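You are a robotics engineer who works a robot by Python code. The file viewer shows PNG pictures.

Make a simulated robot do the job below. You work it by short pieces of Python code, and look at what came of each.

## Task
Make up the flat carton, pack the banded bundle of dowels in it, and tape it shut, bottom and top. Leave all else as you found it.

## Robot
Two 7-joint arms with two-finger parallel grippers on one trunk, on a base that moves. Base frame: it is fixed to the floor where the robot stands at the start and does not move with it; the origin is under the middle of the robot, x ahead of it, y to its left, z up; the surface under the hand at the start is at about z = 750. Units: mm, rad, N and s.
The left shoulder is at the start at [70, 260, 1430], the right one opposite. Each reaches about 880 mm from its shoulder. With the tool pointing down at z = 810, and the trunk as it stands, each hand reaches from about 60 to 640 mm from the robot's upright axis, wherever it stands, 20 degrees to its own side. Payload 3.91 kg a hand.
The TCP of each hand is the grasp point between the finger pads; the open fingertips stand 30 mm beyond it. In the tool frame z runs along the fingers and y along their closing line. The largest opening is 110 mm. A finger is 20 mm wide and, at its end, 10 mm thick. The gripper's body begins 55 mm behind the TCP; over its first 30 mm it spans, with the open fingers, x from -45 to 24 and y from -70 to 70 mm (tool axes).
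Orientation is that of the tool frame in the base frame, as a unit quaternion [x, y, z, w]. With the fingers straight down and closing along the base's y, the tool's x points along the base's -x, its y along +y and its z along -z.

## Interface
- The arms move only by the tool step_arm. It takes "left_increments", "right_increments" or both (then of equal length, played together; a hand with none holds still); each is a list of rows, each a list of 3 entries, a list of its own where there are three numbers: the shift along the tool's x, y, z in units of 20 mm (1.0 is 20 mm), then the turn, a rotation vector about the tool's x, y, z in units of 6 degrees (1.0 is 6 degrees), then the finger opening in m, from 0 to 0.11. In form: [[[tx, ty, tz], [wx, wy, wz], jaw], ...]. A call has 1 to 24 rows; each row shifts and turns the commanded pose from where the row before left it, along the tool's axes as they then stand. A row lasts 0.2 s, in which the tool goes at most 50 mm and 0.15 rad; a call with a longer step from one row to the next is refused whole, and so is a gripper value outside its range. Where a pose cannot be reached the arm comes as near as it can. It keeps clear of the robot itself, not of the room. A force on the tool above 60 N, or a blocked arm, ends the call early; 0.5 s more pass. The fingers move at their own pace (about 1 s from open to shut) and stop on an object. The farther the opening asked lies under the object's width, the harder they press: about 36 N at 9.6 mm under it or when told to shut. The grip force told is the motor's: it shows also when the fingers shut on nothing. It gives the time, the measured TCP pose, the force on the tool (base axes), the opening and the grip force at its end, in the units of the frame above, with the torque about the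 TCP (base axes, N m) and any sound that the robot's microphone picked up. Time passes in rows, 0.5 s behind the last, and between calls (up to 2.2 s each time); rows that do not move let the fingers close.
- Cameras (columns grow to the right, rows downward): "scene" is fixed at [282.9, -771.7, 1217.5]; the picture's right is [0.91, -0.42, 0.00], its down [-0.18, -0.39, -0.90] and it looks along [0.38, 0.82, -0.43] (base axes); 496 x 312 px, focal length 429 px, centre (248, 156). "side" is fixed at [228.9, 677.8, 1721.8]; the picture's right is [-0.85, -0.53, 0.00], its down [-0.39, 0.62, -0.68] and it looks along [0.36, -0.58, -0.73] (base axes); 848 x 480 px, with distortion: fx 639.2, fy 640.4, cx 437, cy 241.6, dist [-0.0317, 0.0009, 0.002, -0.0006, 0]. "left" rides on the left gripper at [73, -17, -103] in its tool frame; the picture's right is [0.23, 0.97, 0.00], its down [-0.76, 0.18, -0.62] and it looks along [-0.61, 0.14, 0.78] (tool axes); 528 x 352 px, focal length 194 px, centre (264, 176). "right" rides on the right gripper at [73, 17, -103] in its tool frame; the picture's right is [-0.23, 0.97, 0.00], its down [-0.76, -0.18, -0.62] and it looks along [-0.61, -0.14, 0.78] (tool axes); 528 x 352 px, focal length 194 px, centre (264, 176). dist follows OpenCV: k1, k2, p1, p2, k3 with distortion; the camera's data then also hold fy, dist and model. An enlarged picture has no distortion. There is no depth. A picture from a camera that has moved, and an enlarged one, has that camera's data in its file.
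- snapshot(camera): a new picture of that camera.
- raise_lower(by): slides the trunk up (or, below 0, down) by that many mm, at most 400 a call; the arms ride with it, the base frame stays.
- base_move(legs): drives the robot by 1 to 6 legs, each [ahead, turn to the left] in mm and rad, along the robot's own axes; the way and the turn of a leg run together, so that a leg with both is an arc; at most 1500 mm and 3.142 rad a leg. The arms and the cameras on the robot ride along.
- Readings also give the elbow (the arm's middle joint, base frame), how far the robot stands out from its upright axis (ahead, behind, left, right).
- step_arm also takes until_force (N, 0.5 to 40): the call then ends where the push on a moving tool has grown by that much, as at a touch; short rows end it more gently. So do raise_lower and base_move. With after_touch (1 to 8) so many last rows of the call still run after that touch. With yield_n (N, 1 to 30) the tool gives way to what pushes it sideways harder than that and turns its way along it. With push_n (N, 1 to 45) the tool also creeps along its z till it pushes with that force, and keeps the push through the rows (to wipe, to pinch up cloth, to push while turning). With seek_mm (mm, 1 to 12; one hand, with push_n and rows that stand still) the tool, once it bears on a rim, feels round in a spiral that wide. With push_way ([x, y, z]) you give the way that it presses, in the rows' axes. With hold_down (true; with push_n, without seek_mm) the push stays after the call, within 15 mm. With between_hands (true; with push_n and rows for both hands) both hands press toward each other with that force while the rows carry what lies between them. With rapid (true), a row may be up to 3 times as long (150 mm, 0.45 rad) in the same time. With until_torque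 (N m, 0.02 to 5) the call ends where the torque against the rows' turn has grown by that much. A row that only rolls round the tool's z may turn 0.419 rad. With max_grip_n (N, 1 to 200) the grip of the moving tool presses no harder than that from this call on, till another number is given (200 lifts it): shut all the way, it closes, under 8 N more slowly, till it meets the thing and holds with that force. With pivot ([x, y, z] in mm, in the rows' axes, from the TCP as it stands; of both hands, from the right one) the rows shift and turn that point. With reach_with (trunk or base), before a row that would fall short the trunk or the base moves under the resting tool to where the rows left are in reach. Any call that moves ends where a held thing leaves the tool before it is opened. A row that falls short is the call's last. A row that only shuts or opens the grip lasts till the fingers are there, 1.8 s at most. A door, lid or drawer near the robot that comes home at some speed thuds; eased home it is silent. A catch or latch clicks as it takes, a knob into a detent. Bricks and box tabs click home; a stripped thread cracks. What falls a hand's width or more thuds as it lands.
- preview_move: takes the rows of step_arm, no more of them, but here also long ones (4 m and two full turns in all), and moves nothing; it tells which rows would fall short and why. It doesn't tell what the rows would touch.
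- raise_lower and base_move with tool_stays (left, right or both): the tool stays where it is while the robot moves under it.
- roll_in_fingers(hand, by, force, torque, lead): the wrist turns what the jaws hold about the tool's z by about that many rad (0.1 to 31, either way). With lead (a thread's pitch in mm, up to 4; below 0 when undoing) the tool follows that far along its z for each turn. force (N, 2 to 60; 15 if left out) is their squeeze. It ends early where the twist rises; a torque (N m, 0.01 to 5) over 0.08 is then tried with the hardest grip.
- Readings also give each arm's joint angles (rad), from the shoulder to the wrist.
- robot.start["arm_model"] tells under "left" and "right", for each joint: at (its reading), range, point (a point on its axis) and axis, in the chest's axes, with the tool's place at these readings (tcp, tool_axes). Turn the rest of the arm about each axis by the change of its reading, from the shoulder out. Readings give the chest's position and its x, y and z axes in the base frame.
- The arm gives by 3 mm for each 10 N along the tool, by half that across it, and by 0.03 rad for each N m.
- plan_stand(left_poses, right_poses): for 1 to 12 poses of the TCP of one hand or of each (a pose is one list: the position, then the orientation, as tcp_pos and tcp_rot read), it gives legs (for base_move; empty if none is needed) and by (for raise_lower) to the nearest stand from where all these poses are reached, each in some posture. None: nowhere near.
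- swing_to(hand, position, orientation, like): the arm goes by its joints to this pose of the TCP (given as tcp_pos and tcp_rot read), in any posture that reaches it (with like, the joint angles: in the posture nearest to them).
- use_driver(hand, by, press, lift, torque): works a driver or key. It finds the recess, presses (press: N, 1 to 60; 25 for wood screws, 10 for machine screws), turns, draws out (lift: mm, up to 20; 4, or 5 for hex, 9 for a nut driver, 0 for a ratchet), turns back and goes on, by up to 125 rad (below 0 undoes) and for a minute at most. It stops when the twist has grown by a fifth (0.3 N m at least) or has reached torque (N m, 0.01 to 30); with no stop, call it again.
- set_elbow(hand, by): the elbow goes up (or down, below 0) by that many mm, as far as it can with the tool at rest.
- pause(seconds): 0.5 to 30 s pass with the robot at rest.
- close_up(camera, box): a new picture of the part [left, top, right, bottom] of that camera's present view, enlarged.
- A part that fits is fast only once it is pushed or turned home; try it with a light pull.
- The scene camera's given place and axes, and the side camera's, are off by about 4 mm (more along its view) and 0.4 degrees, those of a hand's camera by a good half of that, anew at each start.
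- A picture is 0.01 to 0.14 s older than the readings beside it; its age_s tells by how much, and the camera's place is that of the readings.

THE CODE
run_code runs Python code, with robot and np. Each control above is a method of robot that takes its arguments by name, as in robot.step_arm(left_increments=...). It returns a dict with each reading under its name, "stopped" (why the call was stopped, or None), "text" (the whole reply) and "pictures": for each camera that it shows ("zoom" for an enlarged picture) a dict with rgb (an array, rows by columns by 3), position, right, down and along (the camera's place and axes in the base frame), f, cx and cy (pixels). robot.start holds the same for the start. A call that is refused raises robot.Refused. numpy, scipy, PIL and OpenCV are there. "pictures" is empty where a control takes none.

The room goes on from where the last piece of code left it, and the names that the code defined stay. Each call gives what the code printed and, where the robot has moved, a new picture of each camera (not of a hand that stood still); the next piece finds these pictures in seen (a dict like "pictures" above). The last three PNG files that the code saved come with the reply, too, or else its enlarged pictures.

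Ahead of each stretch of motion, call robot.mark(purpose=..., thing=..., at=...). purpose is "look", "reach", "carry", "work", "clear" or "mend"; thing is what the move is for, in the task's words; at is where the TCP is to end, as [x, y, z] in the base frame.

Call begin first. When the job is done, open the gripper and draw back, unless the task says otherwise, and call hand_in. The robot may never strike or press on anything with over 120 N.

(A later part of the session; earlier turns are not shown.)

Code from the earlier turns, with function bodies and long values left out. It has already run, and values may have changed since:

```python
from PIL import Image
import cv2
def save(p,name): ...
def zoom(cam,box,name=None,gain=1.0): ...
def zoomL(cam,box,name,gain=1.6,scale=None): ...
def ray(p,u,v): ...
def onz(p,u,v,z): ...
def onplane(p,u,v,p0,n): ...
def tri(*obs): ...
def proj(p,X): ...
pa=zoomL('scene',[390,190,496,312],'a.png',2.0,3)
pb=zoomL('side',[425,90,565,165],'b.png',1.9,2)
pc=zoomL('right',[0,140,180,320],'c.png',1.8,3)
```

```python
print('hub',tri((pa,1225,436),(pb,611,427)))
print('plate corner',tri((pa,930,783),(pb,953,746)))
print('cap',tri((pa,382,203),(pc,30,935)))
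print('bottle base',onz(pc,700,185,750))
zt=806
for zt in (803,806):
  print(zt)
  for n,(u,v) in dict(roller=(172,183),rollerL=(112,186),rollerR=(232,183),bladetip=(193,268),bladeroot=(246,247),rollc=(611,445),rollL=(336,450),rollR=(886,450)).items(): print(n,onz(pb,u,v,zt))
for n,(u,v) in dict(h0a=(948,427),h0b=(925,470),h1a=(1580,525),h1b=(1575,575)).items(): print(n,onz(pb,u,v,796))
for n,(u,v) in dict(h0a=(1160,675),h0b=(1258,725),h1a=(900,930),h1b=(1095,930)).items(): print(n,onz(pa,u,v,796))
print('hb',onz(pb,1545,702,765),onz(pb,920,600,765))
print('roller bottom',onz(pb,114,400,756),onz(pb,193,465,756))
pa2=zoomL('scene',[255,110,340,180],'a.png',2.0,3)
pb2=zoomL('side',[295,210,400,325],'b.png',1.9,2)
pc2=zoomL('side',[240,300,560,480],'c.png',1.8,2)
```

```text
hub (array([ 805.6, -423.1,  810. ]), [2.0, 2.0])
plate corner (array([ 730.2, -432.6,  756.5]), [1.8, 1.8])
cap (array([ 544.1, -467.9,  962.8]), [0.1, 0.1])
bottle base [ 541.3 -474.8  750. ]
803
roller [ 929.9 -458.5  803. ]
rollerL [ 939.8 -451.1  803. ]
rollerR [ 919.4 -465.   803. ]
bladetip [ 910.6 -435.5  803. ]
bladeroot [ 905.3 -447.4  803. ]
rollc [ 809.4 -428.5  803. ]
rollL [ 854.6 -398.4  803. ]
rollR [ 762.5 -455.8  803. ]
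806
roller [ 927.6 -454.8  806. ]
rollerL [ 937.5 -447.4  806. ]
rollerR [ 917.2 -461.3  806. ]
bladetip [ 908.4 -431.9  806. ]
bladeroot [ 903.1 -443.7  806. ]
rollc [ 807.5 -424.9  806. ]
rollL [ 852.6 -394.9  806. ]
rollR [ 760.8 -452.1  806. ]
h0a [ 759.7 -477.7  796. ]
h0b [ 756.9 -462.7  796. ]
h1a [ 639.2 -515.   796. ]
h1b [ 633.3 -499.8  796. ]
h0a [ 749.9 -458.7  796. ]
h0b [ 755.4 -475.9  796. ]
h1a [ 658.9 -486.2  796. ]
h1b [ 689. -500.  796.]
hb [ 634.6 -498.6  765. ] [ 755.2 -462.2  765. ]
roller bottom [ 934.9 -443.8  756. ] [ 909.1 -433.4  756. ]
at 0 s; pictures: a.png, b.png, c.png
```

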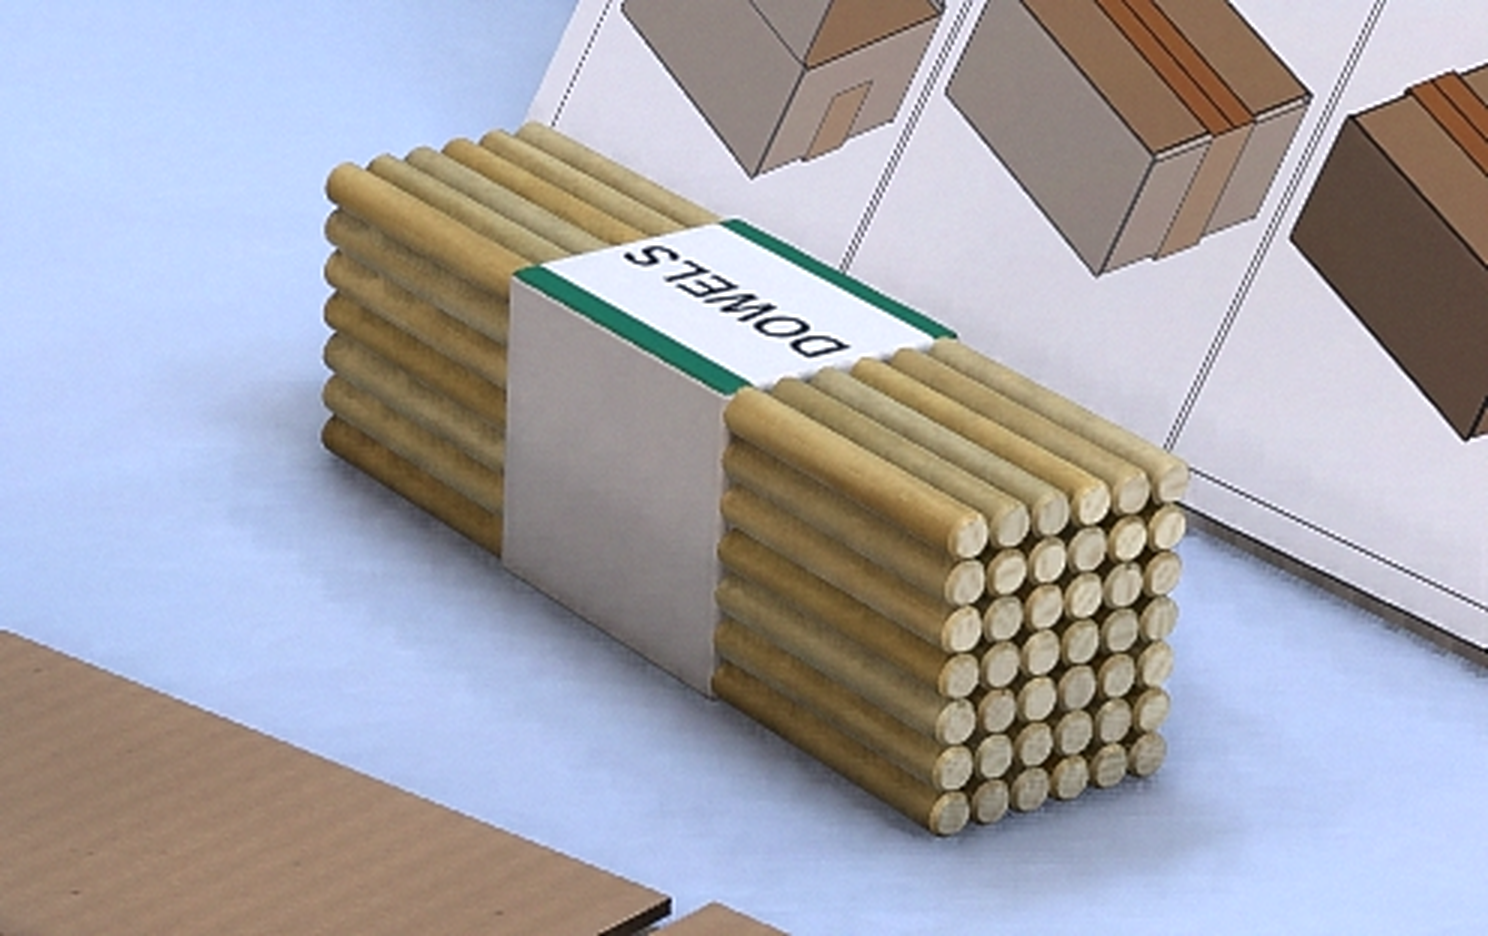

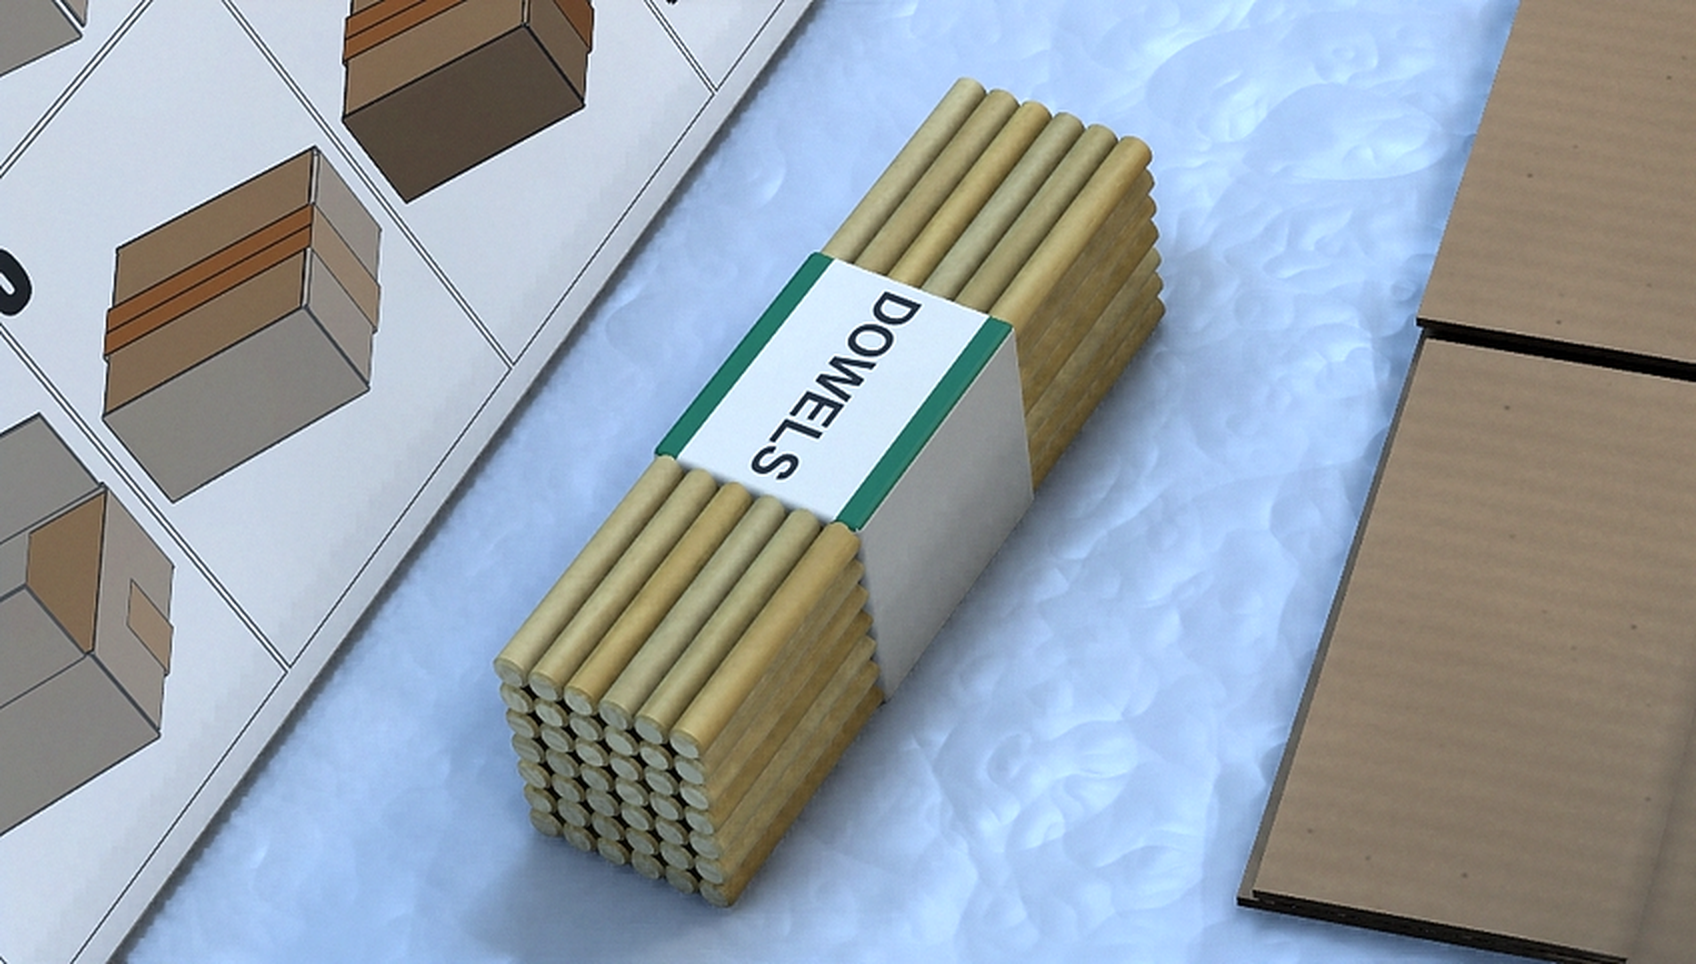

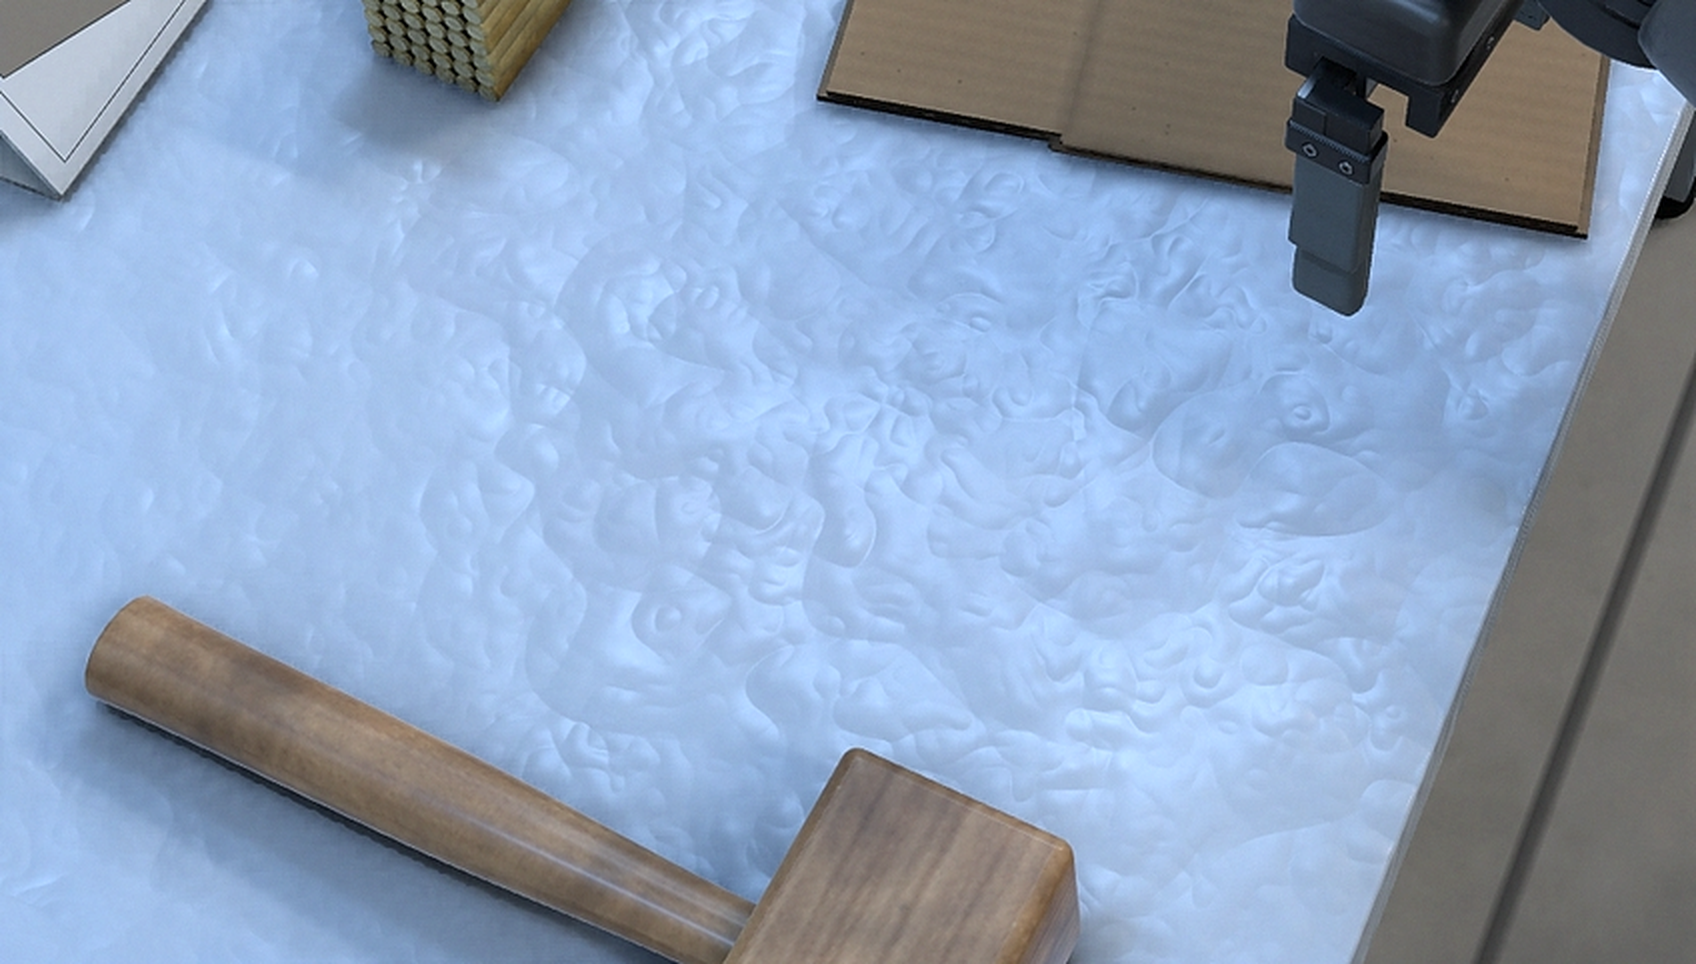

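```python
for n,a,b in [('band NL',(514,272),(858,532)),('band NR',(727,396),(1013,323)),('band FL',(735,218),(656,452)),('band FR',(958,335),(815,252))]:
    print(n,tri((pa2,*a),(pb2,*b)))
print('ends',onz(pa2,325,450,750),onz(pa2,940,838,750),onz(pb2,728,910,750),onz(pb2,1166,318,750))
print('mallet',onz(pc2,855,748,810),onz(pc2,1070,845,810),onz(pc2,120,640,765))
S=robot.start['pictures']
print('sign',onz(S['side'],250,335,750),onz(S['side'],357,192,750),tri((S['side'],137,211),(S['scene'],321,30)),tri((S['side'],278,77),(S['scene'],453,55)))
def topdown(p,z=752,xr=(300,1100),yr=(-700,550),name='a.png',gain=1.7,s=1.2):
    ys=np.arange(yr[1],yr[0],-1/s); xs=np.arange(xr[1],xr[0],-1/s)
    Y,X=np.meshgrid(ys,xs); P=np.stack([X,Y,np.full_like(X,z)],-1)
    uv=proj(p,P).astype(np.float32)
    im=cv2.remap(np.asarray(p['rgb']).astype(np.uint8),uv[...,0]-.5,uv[...,1]-.5,cv2.INTER_CUBIC)
    im=np.clip(im*gain,0,255).astype(np.uint8).copy()
    for x in range(int(np.ceil(xr[0]/100))*100,xr[1],100):
        r=int((xr[1]-x)*s); cv2.line(im,(0,r),(im.shape[1],r),(255,255,0),1); cv2.putText(im,str(x),(2,r-2),0,.5,(255,0,0),1)
    for y in range(int(np.ceil(yr[0]/100))*100,yr[1],100):
        c=int((yr[1]-y)*s); cv2.line(im,(c,0),(c,im.shape[0]),(255,255,0),1); cv2.putText(im,str(y),(c+2,14),0,.5,(255,0,0),1)
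    Image.fromarray(im).save(name)
topdown(S['side'])
p=zoomL('side',[470,60,848,400],'b.png',2.2,2)
p=zoomL('scene',[0,0,260,200],'c.png',2.4,3)
```

```text
band NL (array([777.2, 108.7, 811. ]), [0.6, 0.6])
band NR (array([784.1,  40.2, 811.5]), [1.4, 1.4])
band FL (array([829.3, 114.6, 811.6]), [1.1, 1.1])
band FR (array([836.7,  46.5, 811.8]), [1.2, 1.2])
ends [769.7 171.5 750. ] [791.6 -24.2 750. ] [771.9 174.  750. ] [792.3 -25.1 750. ]
mallet [508.9 330.9 810. ] [441.3 322.9 810. ] [735.  404.3 765. ]
sign [878.8 284.3 750. ] [ 944.8 -131.2  750. ] (array([1018.3,  312.7, 1014.2]), [3.6, 3.6]) (array([1088.6,  -99.7, 1014.7]), [1.9, 1.9])
at 0 s; pictures: a.png, b.png, c.png
```

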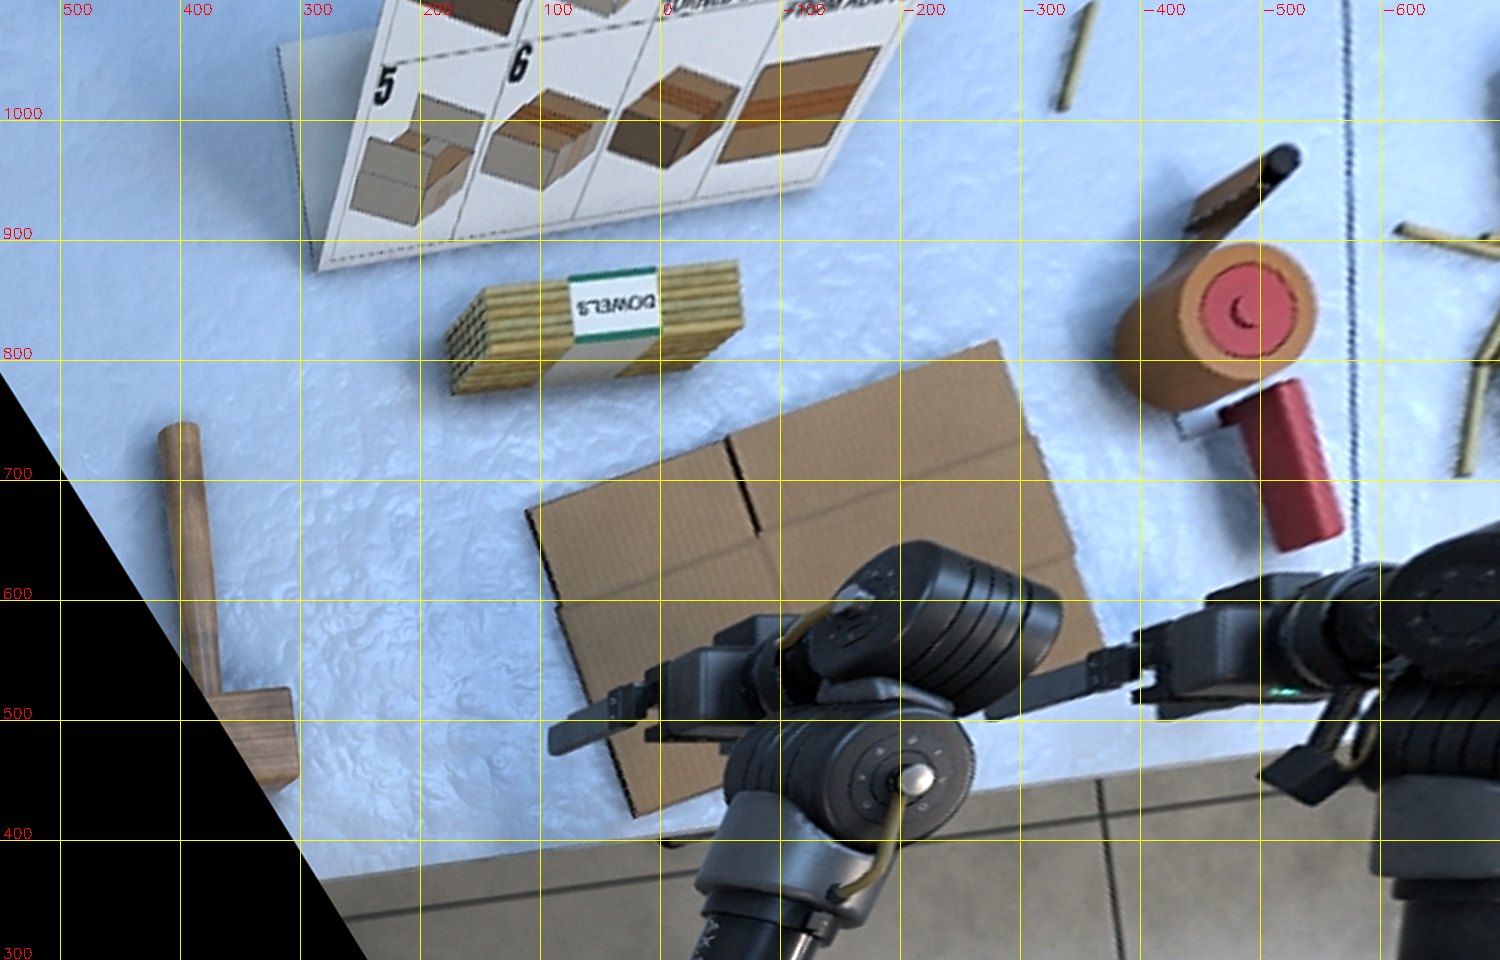

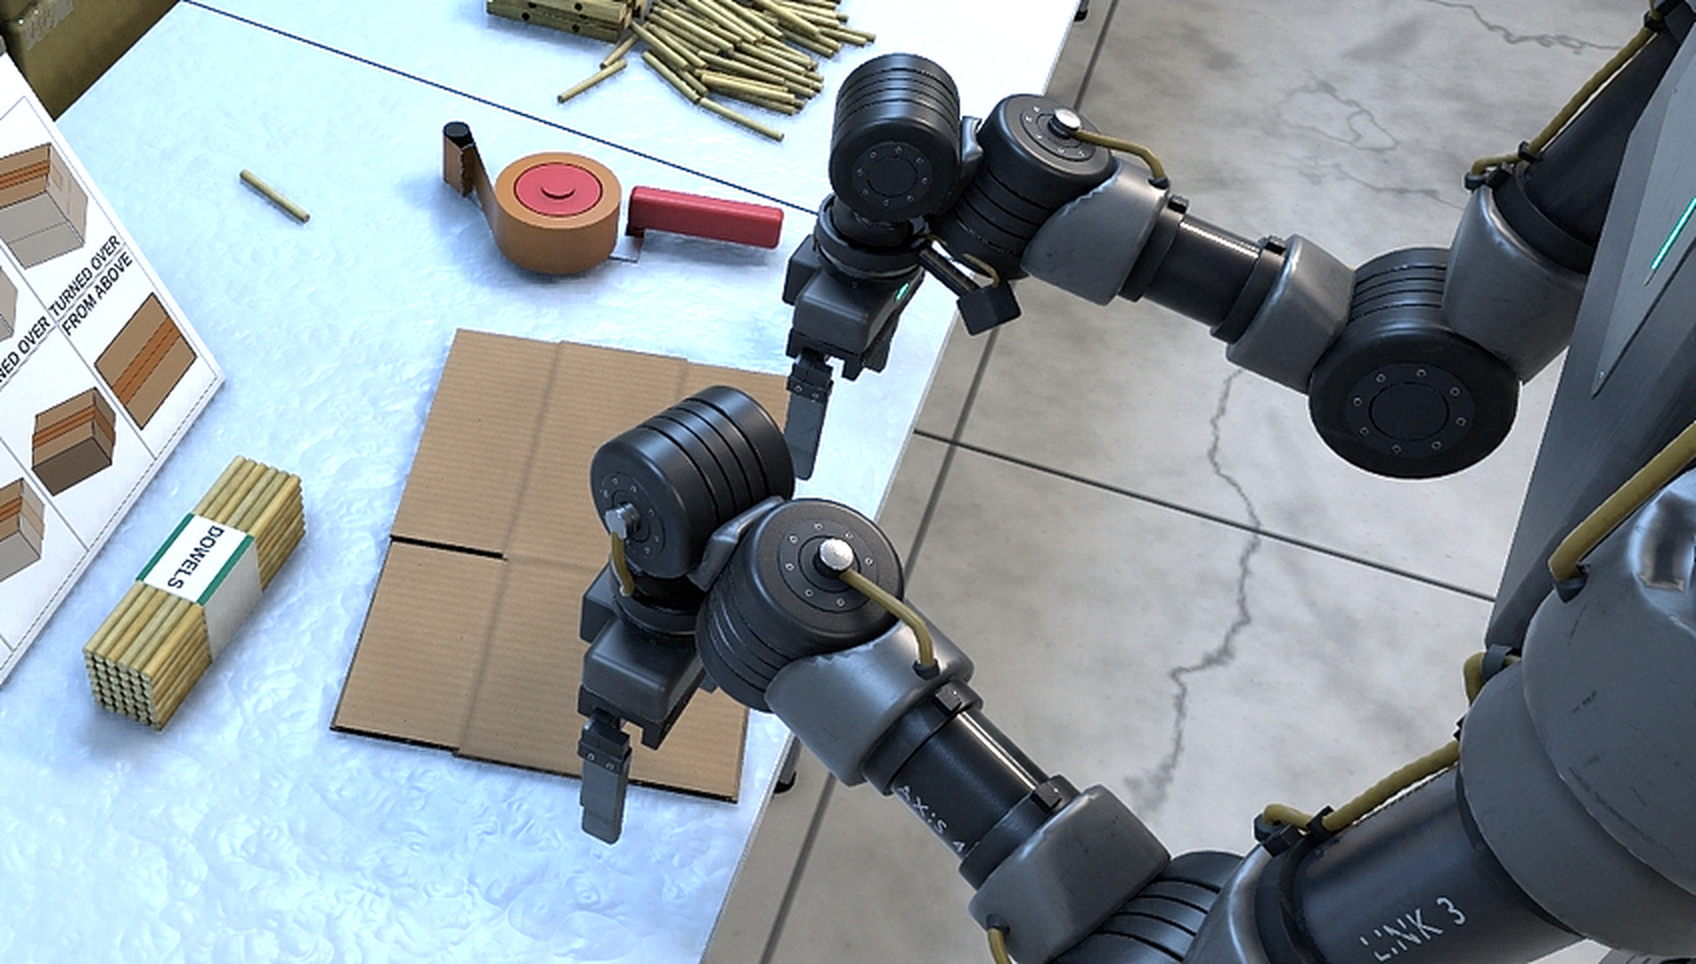

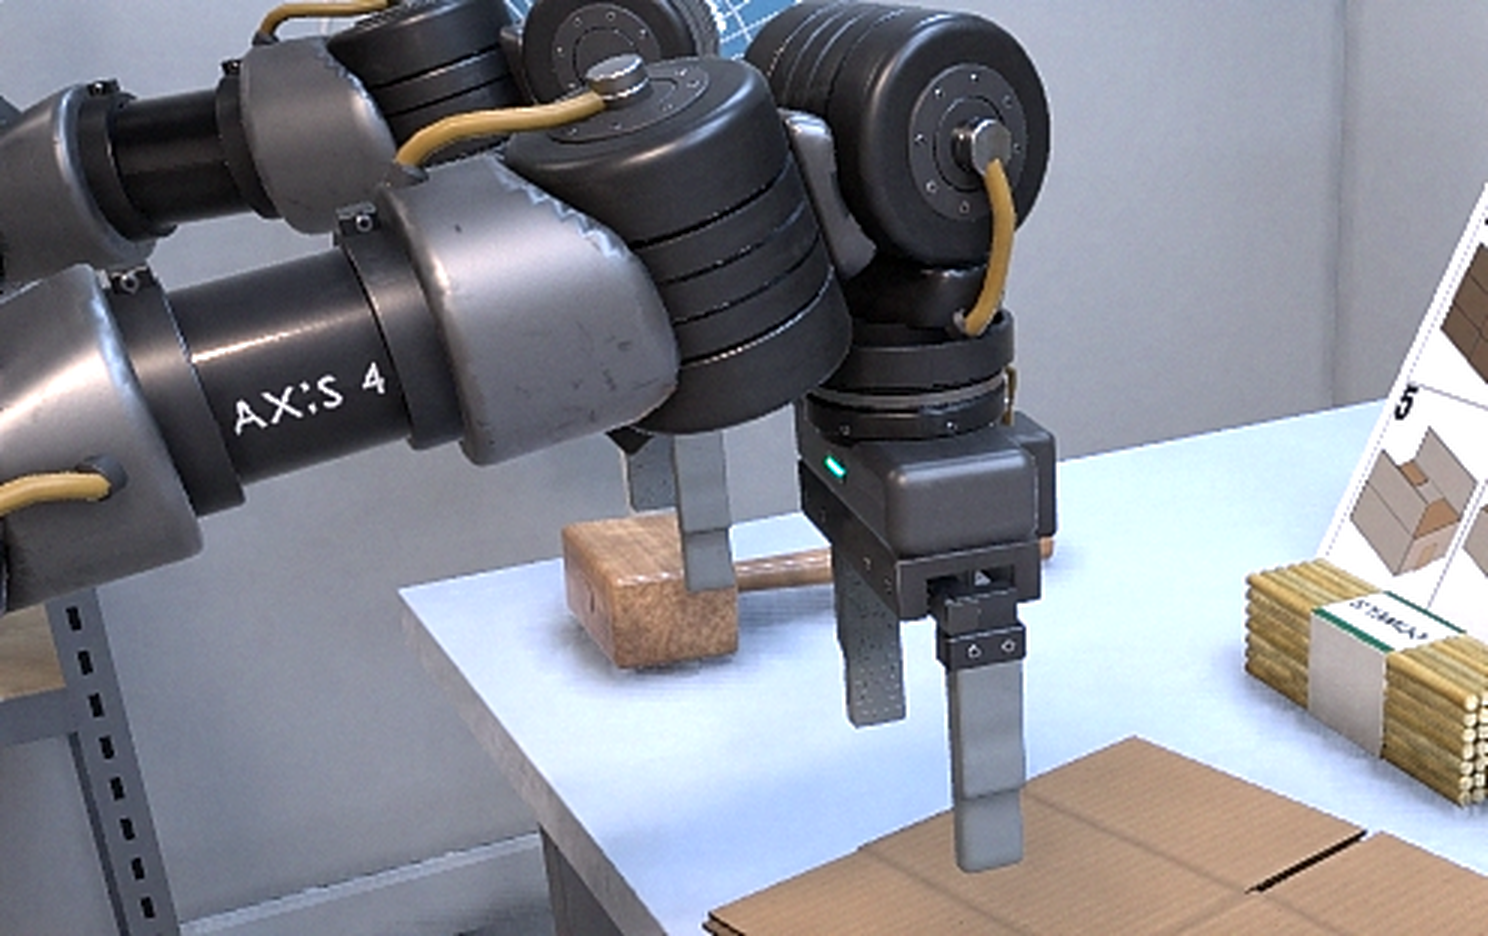

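```python
print('leg foot',onz(S['side'],556,335,0),onz(S['side'],661,63,0))
for z in (100,200,300): print('base rim',z,[onz(S['side'],u,v,z)[:2] for u,v in ((574,478),(600,455),(640,443),(745,478))])
p=zoomL('scene',[60,130,300,312],'a.png',2.6,3)
pb=zoomL('scene',[215,235,315,298],'b.png',2.0,3)
pc=zoomL('left',[0,0,528,352],'c.png',1.8,3)
print(robot.preview_move(right_increments=[[[-5,0,2],[0,0,0],0.11]])['text'])
```

```text
leg foot [ 534.8 -546.1    0. ] [  775.6 -2346.      0. ]
base rim 100 [array([288.6, -90.6]), array([ 254.9, -184.8]), array([ 175.5, -273.4]), array([ -93.3, -324.5])]
base rim 200 [array([284.9, -43.2]), array([ 253.3, -131.6]), array([ 178.8, -214.8]), array([ -73.4, -262.7])]
base rim 300 [array([281.2,   4.1]), array([251.7, -78.4]), array([ 182.1, -156.1]), array([ -53.6, -200.9])]
every row is in reach
at 0 s; pictures: scene, side, a.png, b.png, c.png
```

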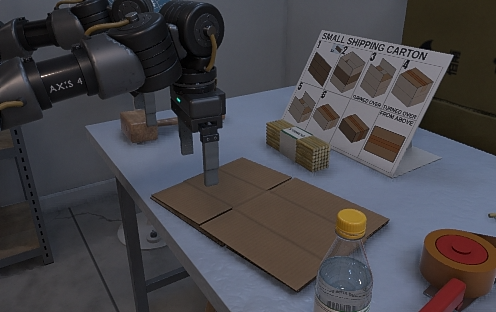

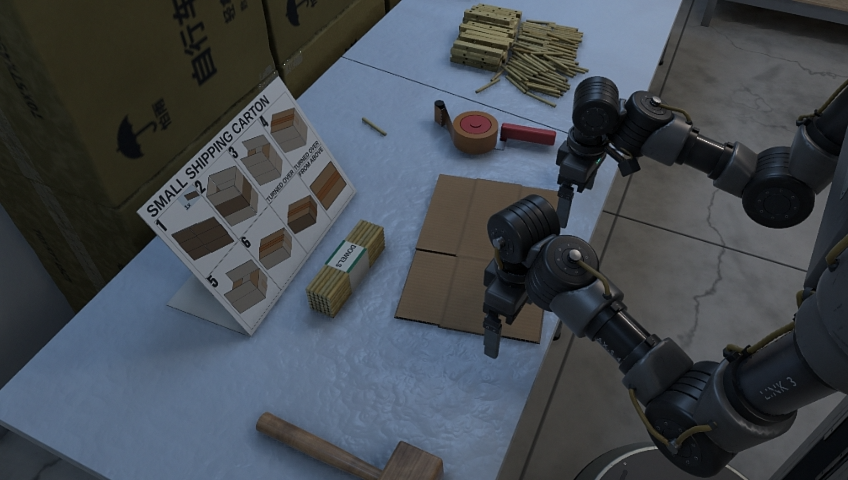

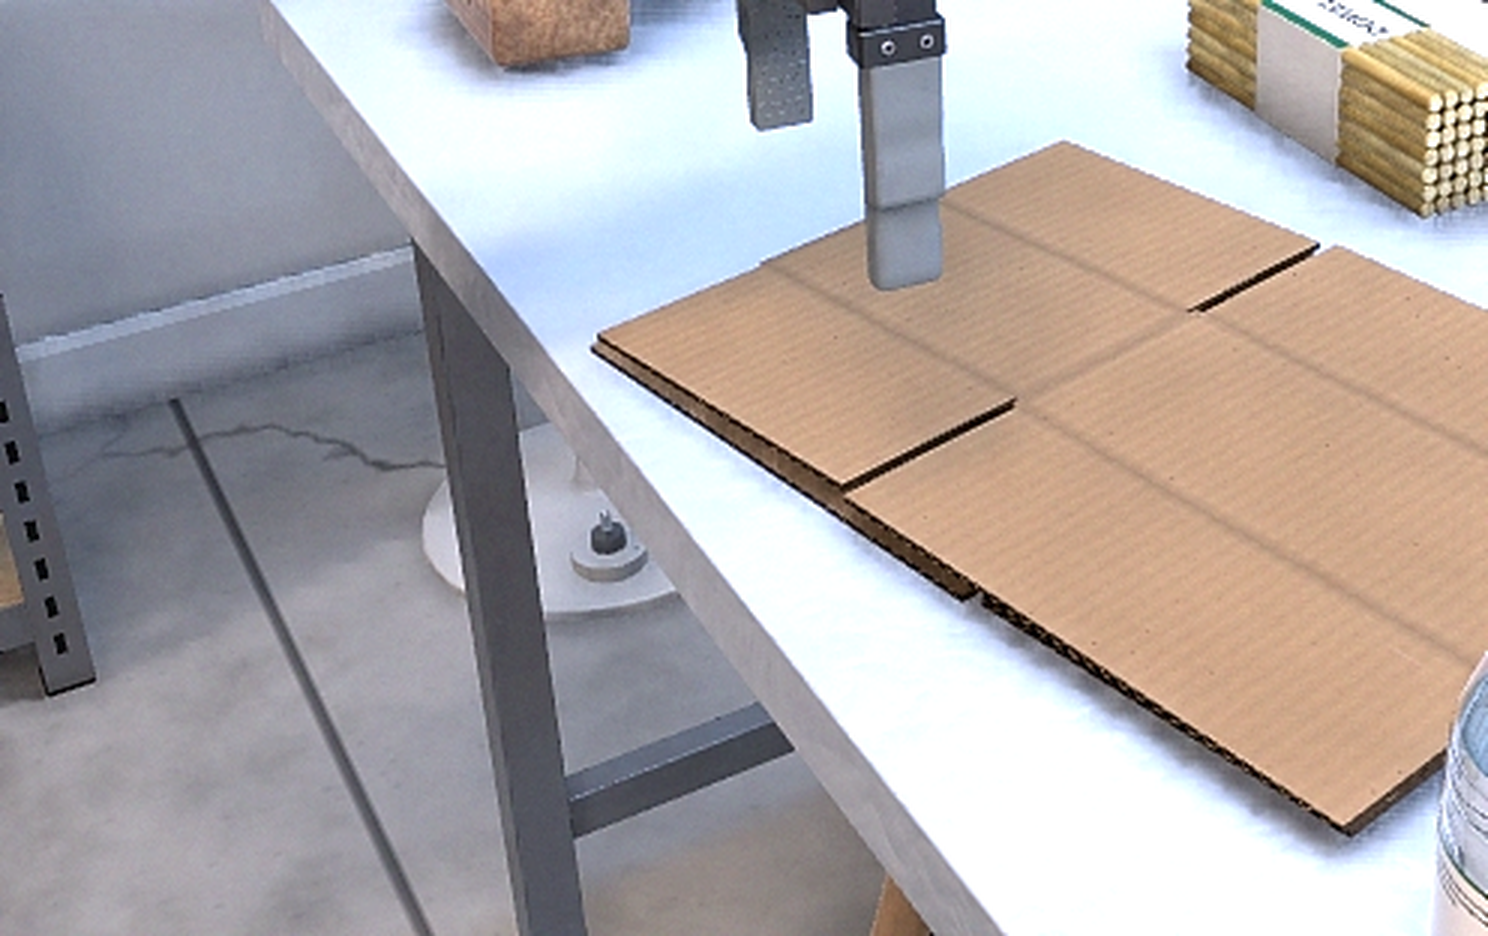

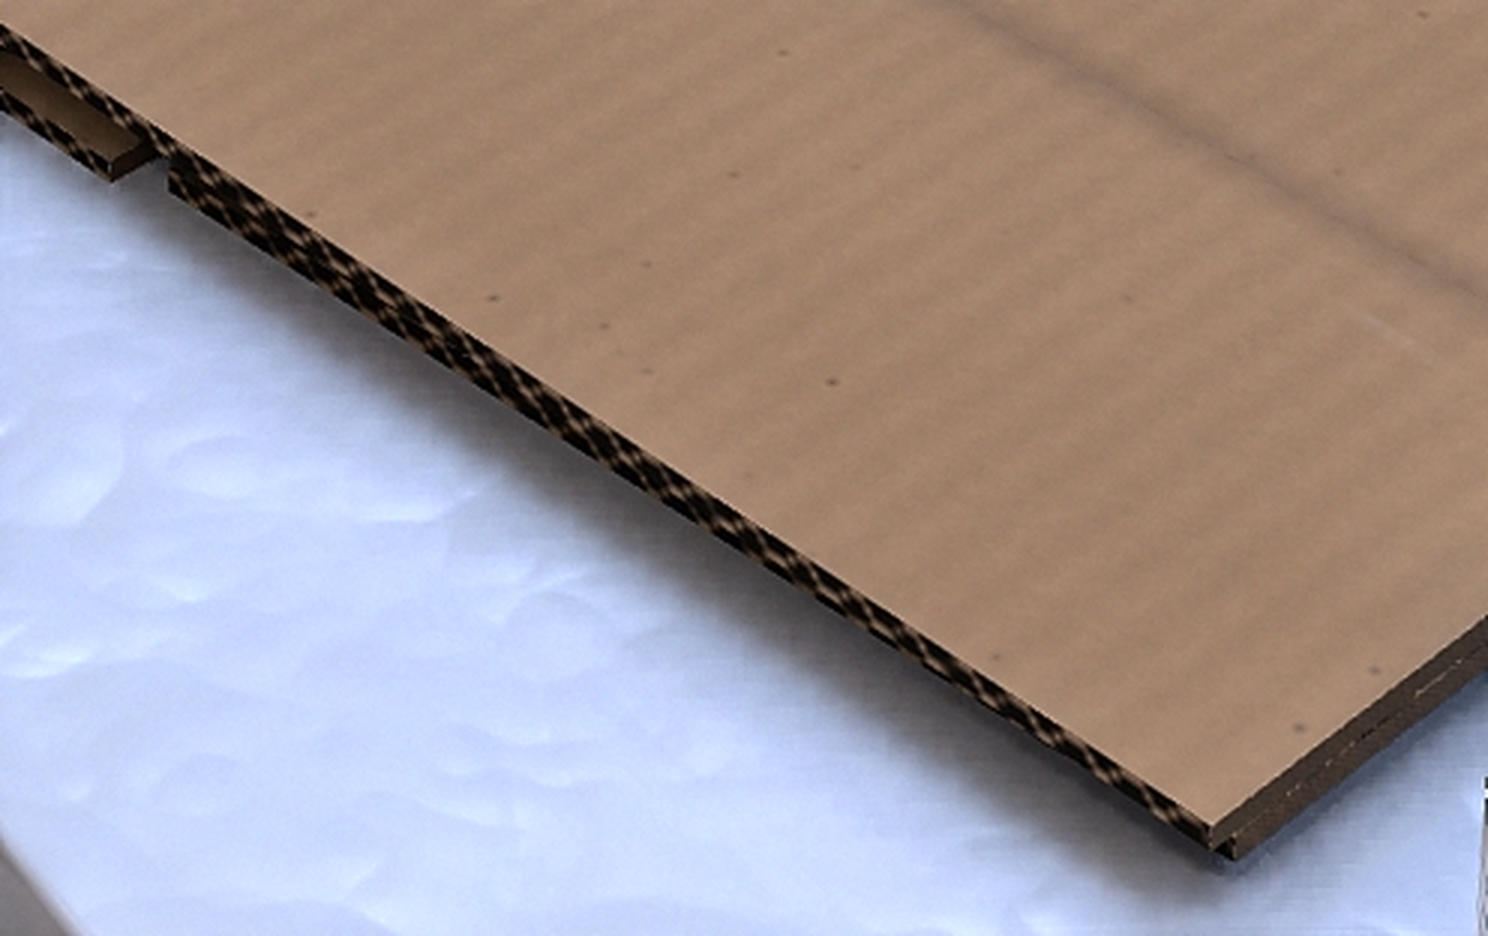

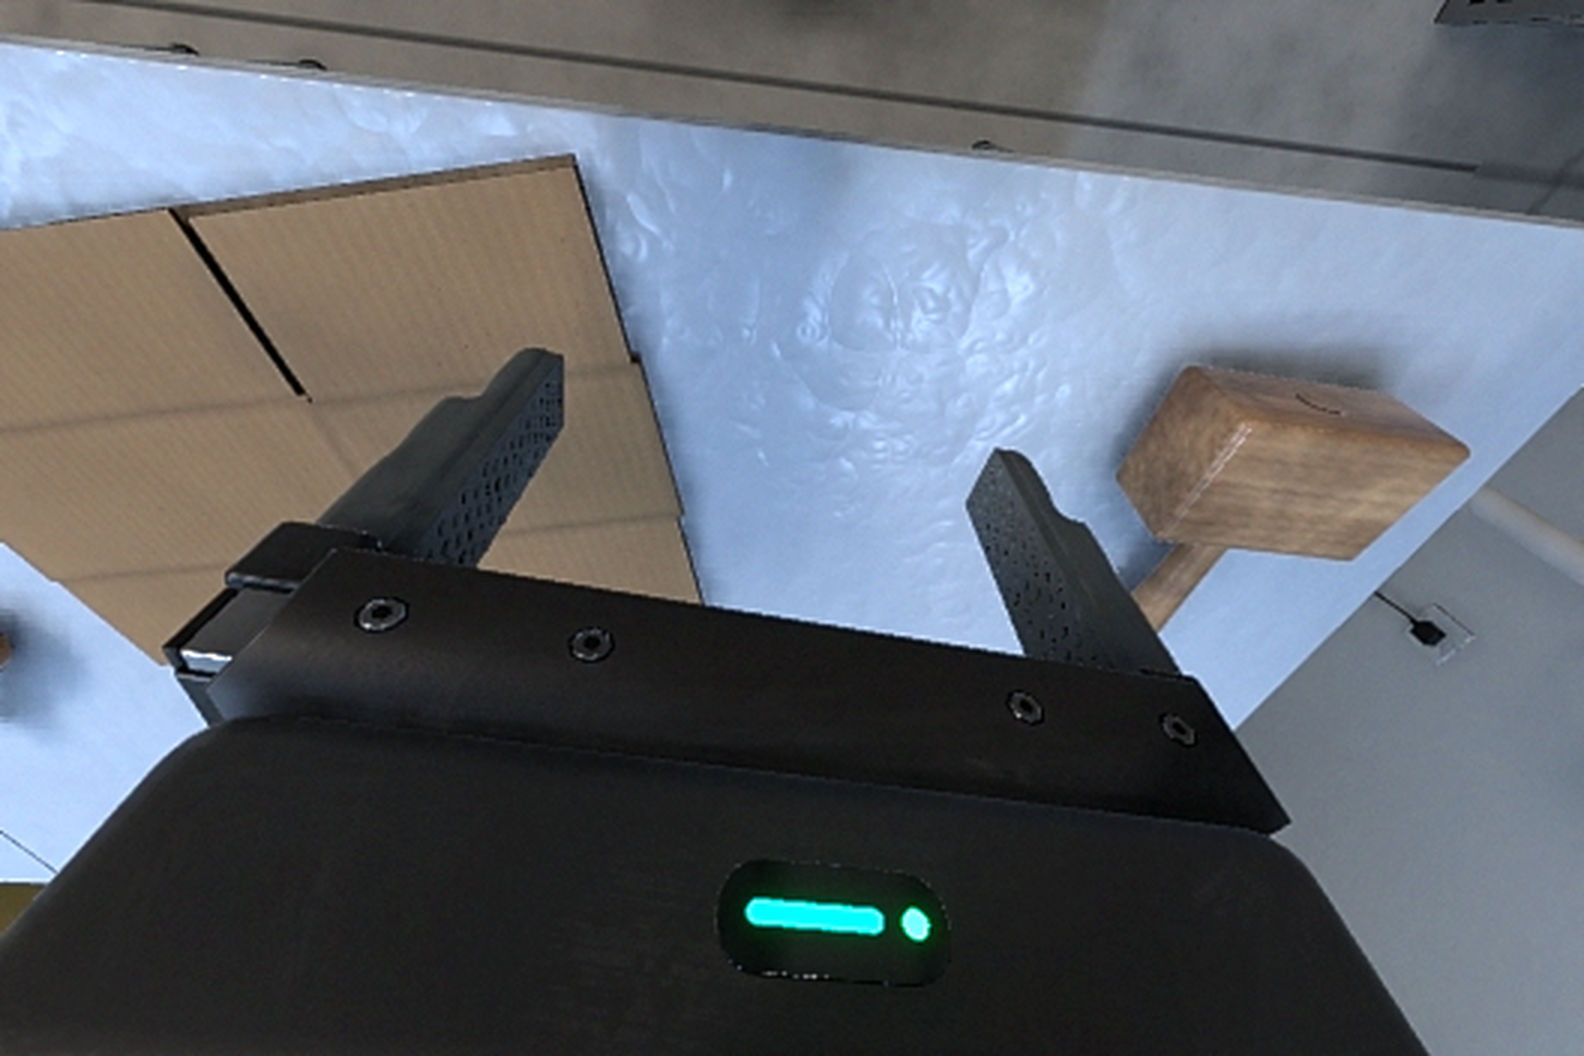

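```python
from scipy.spatial.transform import Rotation as Rot, Slerp
from scipy.optimize import least_squares
AM=robot.start['arm_model']
st=dict(robot.start)
def upd(r):
    global st
    st.update({k:v for k,v in r.items() if k!='pictures'}); return r
def pose(h): return np.array(st[h+'_tcp_pos'],float),Rot.from_quat(st[h+'_tcp_rot']).as_matrix()
def unit(v): v=np.array(v,float); return v/np.linalg.norm(v)
def frame(z,y):
    z=unit(z); y=np.array(y,float); y=unit(y-z*(y@z)); return np.stack([np.cross(y,z),y,z],1)
def rot(axis,deg): return Rot.from_rotvec(unit(axis)*np.radians(deg)).as_matrix()
def rv(a,t):
    x,y,z=a;K=np.array([[0,-z,y],[z,0,-x],[-y,x,0]]);return np.eye(3)+np.sin(t)*K+(1-np.cos(t))*K@K
EX,EY,EZ=np.eye(3)
def chest(): return np.array(st['chest position'],float),np.array(st['chest axes'],float).T
def mkchest(x,y,z,hd=0): return np.array([x,y,z],float),rot(EZ,hd)
def fk(h,q,ch=None):
    m=AM[h]; c,Rc=ch or chest(); R=Rc.copy(); t=c.copy(); pts=[]
    for i in range(7):
        p=np.array(m['point'][i]); a=unit(m['axis'][i]); pts.append(R@p+t)
        Ri=rv(a,q[i]-m['at'][i]); t=t+R@(p-Ri@p); R=R@Ri
    return R@np.array(m['tcp'])+t, R@np.array(m['tool_axes']).T, np.array(pts)
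def ik(h,P,R,q0,ch=None,w=3.0):
    lo,hi=np.array(AM[h]['range']).T; q0=np.clip(np.array(q0,float),lo+.031,hi-.031)
    def f(q):
        p,r,_=fk(h,q,ch)
        return np.r_[p-P,300*Rot.from_matrix(r@R.T).as_rotvec(),w*(q-q0)]
    s=least_squares(f,q0,bounds=(lo+.03,hi-.03)); return s.x,float(np.linalg.norm(s.fun[:6]))
def ikbest(h,P,R,ch=None,q0=None):
    lo,hi=np.array(AM[h]['range']).T; best=None
    for s0 in ([0.3,0.3,-0.3,1.4,0,-1.2,0],[0.3,0.6,-0.6,1.4,0,-1.2,1.5],[0.3,0.6,-0.6,1.4,0,-1.2,-1.5]) if q0 is None else [q0]:
        def f(q):
            p,r,_=fk(h,q,ch)
            return np.r_[p-P,300*Rot.from_matrix(r@R.T).as_rotvec(),3*((2*q-lo-hi)/(hi-lo))**3]
        s=least_squares(f,s0,bounds=(lo+.01,hi-.01))
        if best is None or s.cost<best.cost: best=s
    return best.x,float(np.linalg.norm(best.fun[:6]))
BOT=np.array([543,-470.])
def bottle_clear(h,q,ch=None):
    p,R,pts=fk(h,q,ch); cam=p+R@np.array([80,17 if h=='right' else -17,-112])
    segs=[(pts[2],pts[3],60),(pts[3],pts[4],52),(pts[4],pts[5],58),(pts[5],p-R[:,2]*60,48),(p-R[:,2]*85-R[:,1]*50,p-R[:,2]*85+R[:,1]*50,45),(cam,cam,28)]
    zs=np.linspace(760,950,20); rs=np.interp(zs,[750,890,940,960],[34,34,18,18]); B=np.c_[np.tile(BOT,(20,1)),zs]
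    d=1e9
    for a,b,r in segs:
        for t in np.linspace(0,1,10): d=min(d,(np.linalg.norm(B-(a+(b-a)*t),axis=1)-rs-r).min())
    return d
JAW={'left':0.11,'right':0.11}
def interp(p0,p1,n,ease=False):
    (a,Ra,ja),(b,Rb,jb)=p0,p1; d=Rot.from_matrix(Ra.T@Rb).as_rotvec(); out=[]
    for i in range(1,n+1):
        t=i/n
        if ease: t=0.5*t+0.5*(3*t*t-2*t**3)
        out.append((np.array(a)+(np.array(b)-np.array(a))*t,Ra@Rot.from_rotvec(d*t).as_matrix(),jb))
    return out
def nsteps(p0,p1,v=35,w=0.11):
    return max(1,int(np.ceil(max(np.linalg.norm(np.array(p1[0])-p0[0])/v,Rot.from_matrix(p0[1].T@p1[1]).magnitude()/w))))
def cur(h): return (*pose(h),JAW[h])
def path(p0,wps,v=35,w=0.11):
    out=[]
    for p in wps: out+=interp(p0,p,nsteps(p0,p,v,w)); p0=p
    return out
def torows(p0,ps):
    rows=[]; a,Ra=p0[:2]
    for b,Rb,j in ps:
        rows.append([(Ra.T@(np.array(b)-a)/20).tolist(),(Rot.from_matrix(Ra.T@Rb).as_rotvec()/np.radians(6)).tolist(),float(j)]); a,Ra=np.array(b),Rb
    return rows
def show(r=None):
    for h in ('left','right'):
        p,R=pose(h)
        print(h,p,'z',np.round(R[:,2],2).tolist(),'y',np.round(R[:,1],2).tolist(),'F',np.array(st[h+'_force']),'T',np.round(st[h+'_wrist_torque'],2).tolist(),'gap',st[h+'_finger_gap'],st[h+'_finger_force'],'q',np.round(st[h+'_joint angles'],2).tolist())
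    print('t',st['time'],'chest',np.array(st['chest position']),'stopped:',st['stopped'])
    if r is not None:
        for l in r['text'].split('\n'):
            if l.split(':')[0] not in robot.start: print('  >',l)
def run(L=None,R=None,quiet=False,L0=None,R0=None,**kw):
    n=max(len(L or []),len(R or [])); rows={}
    for h,ps,p0 in (('left',L,L0),('right',R,R0)):
        if ps: ps=list(ps)+[ps[-1]]*(n-len(ps)); rows[h]=torows(p0 or cur(h),ps)
    k=int(np.ceil(n/24)); m=int(np.ceil(n/k))
    for i in range(0,n,m):
        r=upd(robot.step_arm(**{h+'_increments':rw[i:i+m] for h,rw in rows.items()},**kw))
        for h,rw in rows.items(): JAW[h]=rw[i:i+m][-1][2]
        if r['stopped']: break
    if not quiet or r['stopped']: show(r)
    return r
def prev(L=None,R=None):
    n=max(len(L or []),len(R or [])); rows={}
    idx=sorted(set(np.round(np.linspace(0,n-1,min(n,24))).astype(int)))
    for h,ps in (('left',L),('right',R)):
        if ps: ps=list(ps)+[ps[-1]]*(n-len(ps)); rows[h+'_increments']=torows(cur(h),[ps[i] for i in idx])
    print(robot.preview_move(**rows)['text'])
def sim(h,ps,ch=None,q=None,every=1):
    q=np.array(st[h+'_joint angles']) if q is None else q
    for i,(P,R,_) in enumerate(ps):
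        q,e=ik(h,P,R,q,ch)
        if i%every==0 or i==len(ps)-1 or e>3:
            pts=fk(h,q,ch)[2]
            print(h[0],i,np.array(P),'err %.1f'%e,np.round(q,2).tolist(),'elb',pts[3],'bottle %.0f'%bottle_clear(h,q,ch))
    return q
for h in ('left','right'): print(fk(h,st[h+'_joint angles'])[0],pose(h)[0])
ang=np.degrees(np.arctan2(111.2-23.2,671.7-421.8)); print(ang, np.degrees(np.arctan2(809.5-671.7,267.5+111.2)))
U=rot(EZ,19.7)@EX; V=np.cross(U,EZ); print(U,V)
O=np.array([418.8,21.7,750])
for n,P in dict(fl=(671.5,111.3,755),fr=(809.5,-267.5,762),nl=(422,23.2,756),sfi=(648.6,-72.3,762),sni=(555.5,-103.2,759),sfoR=(731.9,-47.8,762),sfoL=(726.5,-43.3,762),lcn=(502.7,59.4,752),lcf=(588.8,87.2,755.6)).items():
    d=np.array(P)-O; print(n,'u %.1f v %.1f'%(d@U,d@V))
```

```text
[441.  121.7 930.4] [441.  121.4 928.8]
[ 462.  -176.9  937.5] [ 462.5 -178.8  936.2]
19.399248944240924 19.995253435901688
[0.9 0.3 0. ] [ 0.3 -0.9  0. ]
fl u 268.1 v 0.8
fr u 270.3 v 404.0
nl u 3.5 v -0.3
sfi u 184.7 v 166.0
sni u 86.6 v 163.7
sfoR u 271.3 v 171.0
sfoL u 267.8 v 164.9
lcn u 91.7 v -7.2
lcf u 182.1 v -4.4
at 0 s; pictures: none, as the robot has not moved
```

```python
def CP(u,v,z): return O+U*u+V*v+EZ*z
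def tcp_from(pt,R,off): return np.array(pt)-R@np.array(off,float)
def RL(lam): return frame(np.sin(np.radians(lam))*V-np.cos(np.radians(lam))*EZ,U)
def RR(lam): return frame(-np.sin(np.radians(lam))*V-np.cos(np.radians(lam))*EZ,-V)
uc=135.5
PL=tcp_from(CP(uc,-16,1.5),RL(40),[10,0,30])
PR=tcp_from(CP(uc,414,5.5),RR(22),[0,-18,30])
PR2=tcp_from(CP(uc,215,155),RR(35),[0,-18,30])
print(PL,PR,PR2)
q=lambda R: Rot.from_matrix(R).as_quat().tolist()
print(robot.plan_stand(left_poses=[PL.tolist()+q(RL(40))],right_poses=[PR.tolist()+q(RR(22)),PR2.tolist()+q(RR(35))])['text'])
for ch in (mkchest(150,0,1430),mkchest(200,0,1430),mkchest(100,0,1330),mkchest(130,0,1350),mkchest(60,0,1250)):
    print(ch[0])
    for h,P,R in (('left',PL,RL(40)),('right',PR,RR(22)),('right',PR2,RR(35))):
        qq,e=ik(h,P,R,st[h+'_joint angles'],ch); q2,e2=ikbest(h,P,R,ch)
        print(' ',h,'err %.1f'%e,np.round(qq,2).tolist(),fk(h,qq,ch)[2][3],'bottle %.0f'%bottle_clear(h,qq,ch),'| best %.1f'%e2,fk(h,q2,ch)[2][3],'%.0f'%bottle_clear(h,q2,ch))
```

```text
[537.1  93.4 780.9] [ 684.1 -317.3  790.1] [ 619.7 -137.4  939.9]
legs: [[0.0, -0.321], [237.2, 0.0], [0.0, 0.321]]
by: -100.0
[ 150.    0. 1430.]
  left err 0.1 [0.03, 0.2, -0.34, 1.27, -0.82, -0.51, -0.16] [ 261.9  323.5 1058.1] bottle 518 | best 0.0 [ 330.5  400.2 1095. ] 518
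  right err 0.5 [0.64, 0.13, 0.49, 0.39, -0.29, -1.28, -0.52] [ 464.3 -324.  1146.7] bottle 64 | best 0.0 [ 463.1 -313.5 1143.5] 64
  right err 12.5 [0.33, -0.37, 0.43, 1.46, 0.08, -1.98, -0.66] [ 363.  -134.9 1101.5] bottle 208 | best 0.0 [ 513.3 -428.2 1257.5] 206
[ 200.    0. 1430.]
  left err 0.1 [-0.08, 0.26, -0.42, 1.41, -0.75, -0.49, -0.11] [ 270.3  344.4 1059.9] bottle 518 | best 0.0 [ 340.6  414.6 1090.6] 518
  right err 0.1 [0.43, 0.06, 0.58, 0.79, -0.57, -1.46, -0.32] [ 449.7 -300.8 1098.2] bottle 48 | best 0.0 [ 540.8 -396.  1201.5] 64
  right err 26.6 [0.17, -0.37, 0.3, 1.62, 0.26, -1.98, -0.78] [ 360.4 -131.5 1084.5] bottle 209 | best 0.0 [ 538.4 -454.8 1245.3] 206
[ 100.    0. 1330.]
  left err 0.1 [0.15, 0.22, -0.28, 1.51, -1.11, -0.67, 0.21] [253.1 335.1 967.3] bottle 518 | best 0.0 [ 338.4  437.1 1039.5] 518
  right err 0.1 [0.68, 0.07, 0.55, 0.71, -0.44, -1.62, -0.34] [ 426.6 -303.7 1053.8] bottle 48 | best 0.0 [ 440.9 -338.7 1076.1] 29
  right err 63.6 [0.51, -0.37, 0.41, 1.4, 0.05, -1.98, -0.53] [ 368.8 -134.4 1032.1] bottle 220 | best 0.0 [ 496.8 -428.8 1236.5] 206
[ 130.    0. 1350.]
  left err 0.1 [0.07, 0.24, -0.32, 1.54, -1.03, -0.64, 0.15] [254.6 342.4 983.5] bottle 518 | best 0.0 [ 338.2  436.6 1043.7] 518
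  right err 0.1 [0.59, 0.04, 0.6, 0.82, -0.5, -1.64, -0.34] [ 430.3 -293.3 1050.2] bottle 48 | best 0.0 [ 514.8 -383.2 1177.6] 64
  right err 62.6 [0.39, -0.37, 0.34, 1.5, 0.16, -1.98, -0.62] [ 363.2 -132.4 1032. ] bottle 218 | best 0.0 [ 512.7 -442.4 1236. ] 206
[  60.    0. 1250.]
  left err 44.7 [0.26, -0.37, 0.58, 1.48, -1.44, -1.34, -0.29] [246.4 138.7 909.8] bottle 498 | best 0.0 [ 357.8  454.7 1016.9] 518
  right err 0.1 [0.79, 0.05, 0.57, 0.78, -0.4, -1.79, -0.34] [ 417.1 -295.4 1004.4] bottle 48 | best 0.0 [ 435.1 -343.2 1040.2] 18
  right err 93.5 [0.74, -0.35, 0.46, 1.2, -0.0, -1.98, -0.41] [ 393.9 -144.1 1003.2] bottle 223 | best 0.0 [ 474.4 -416.8 1221.1] 205
at 0 s; pictures: scene, side
```

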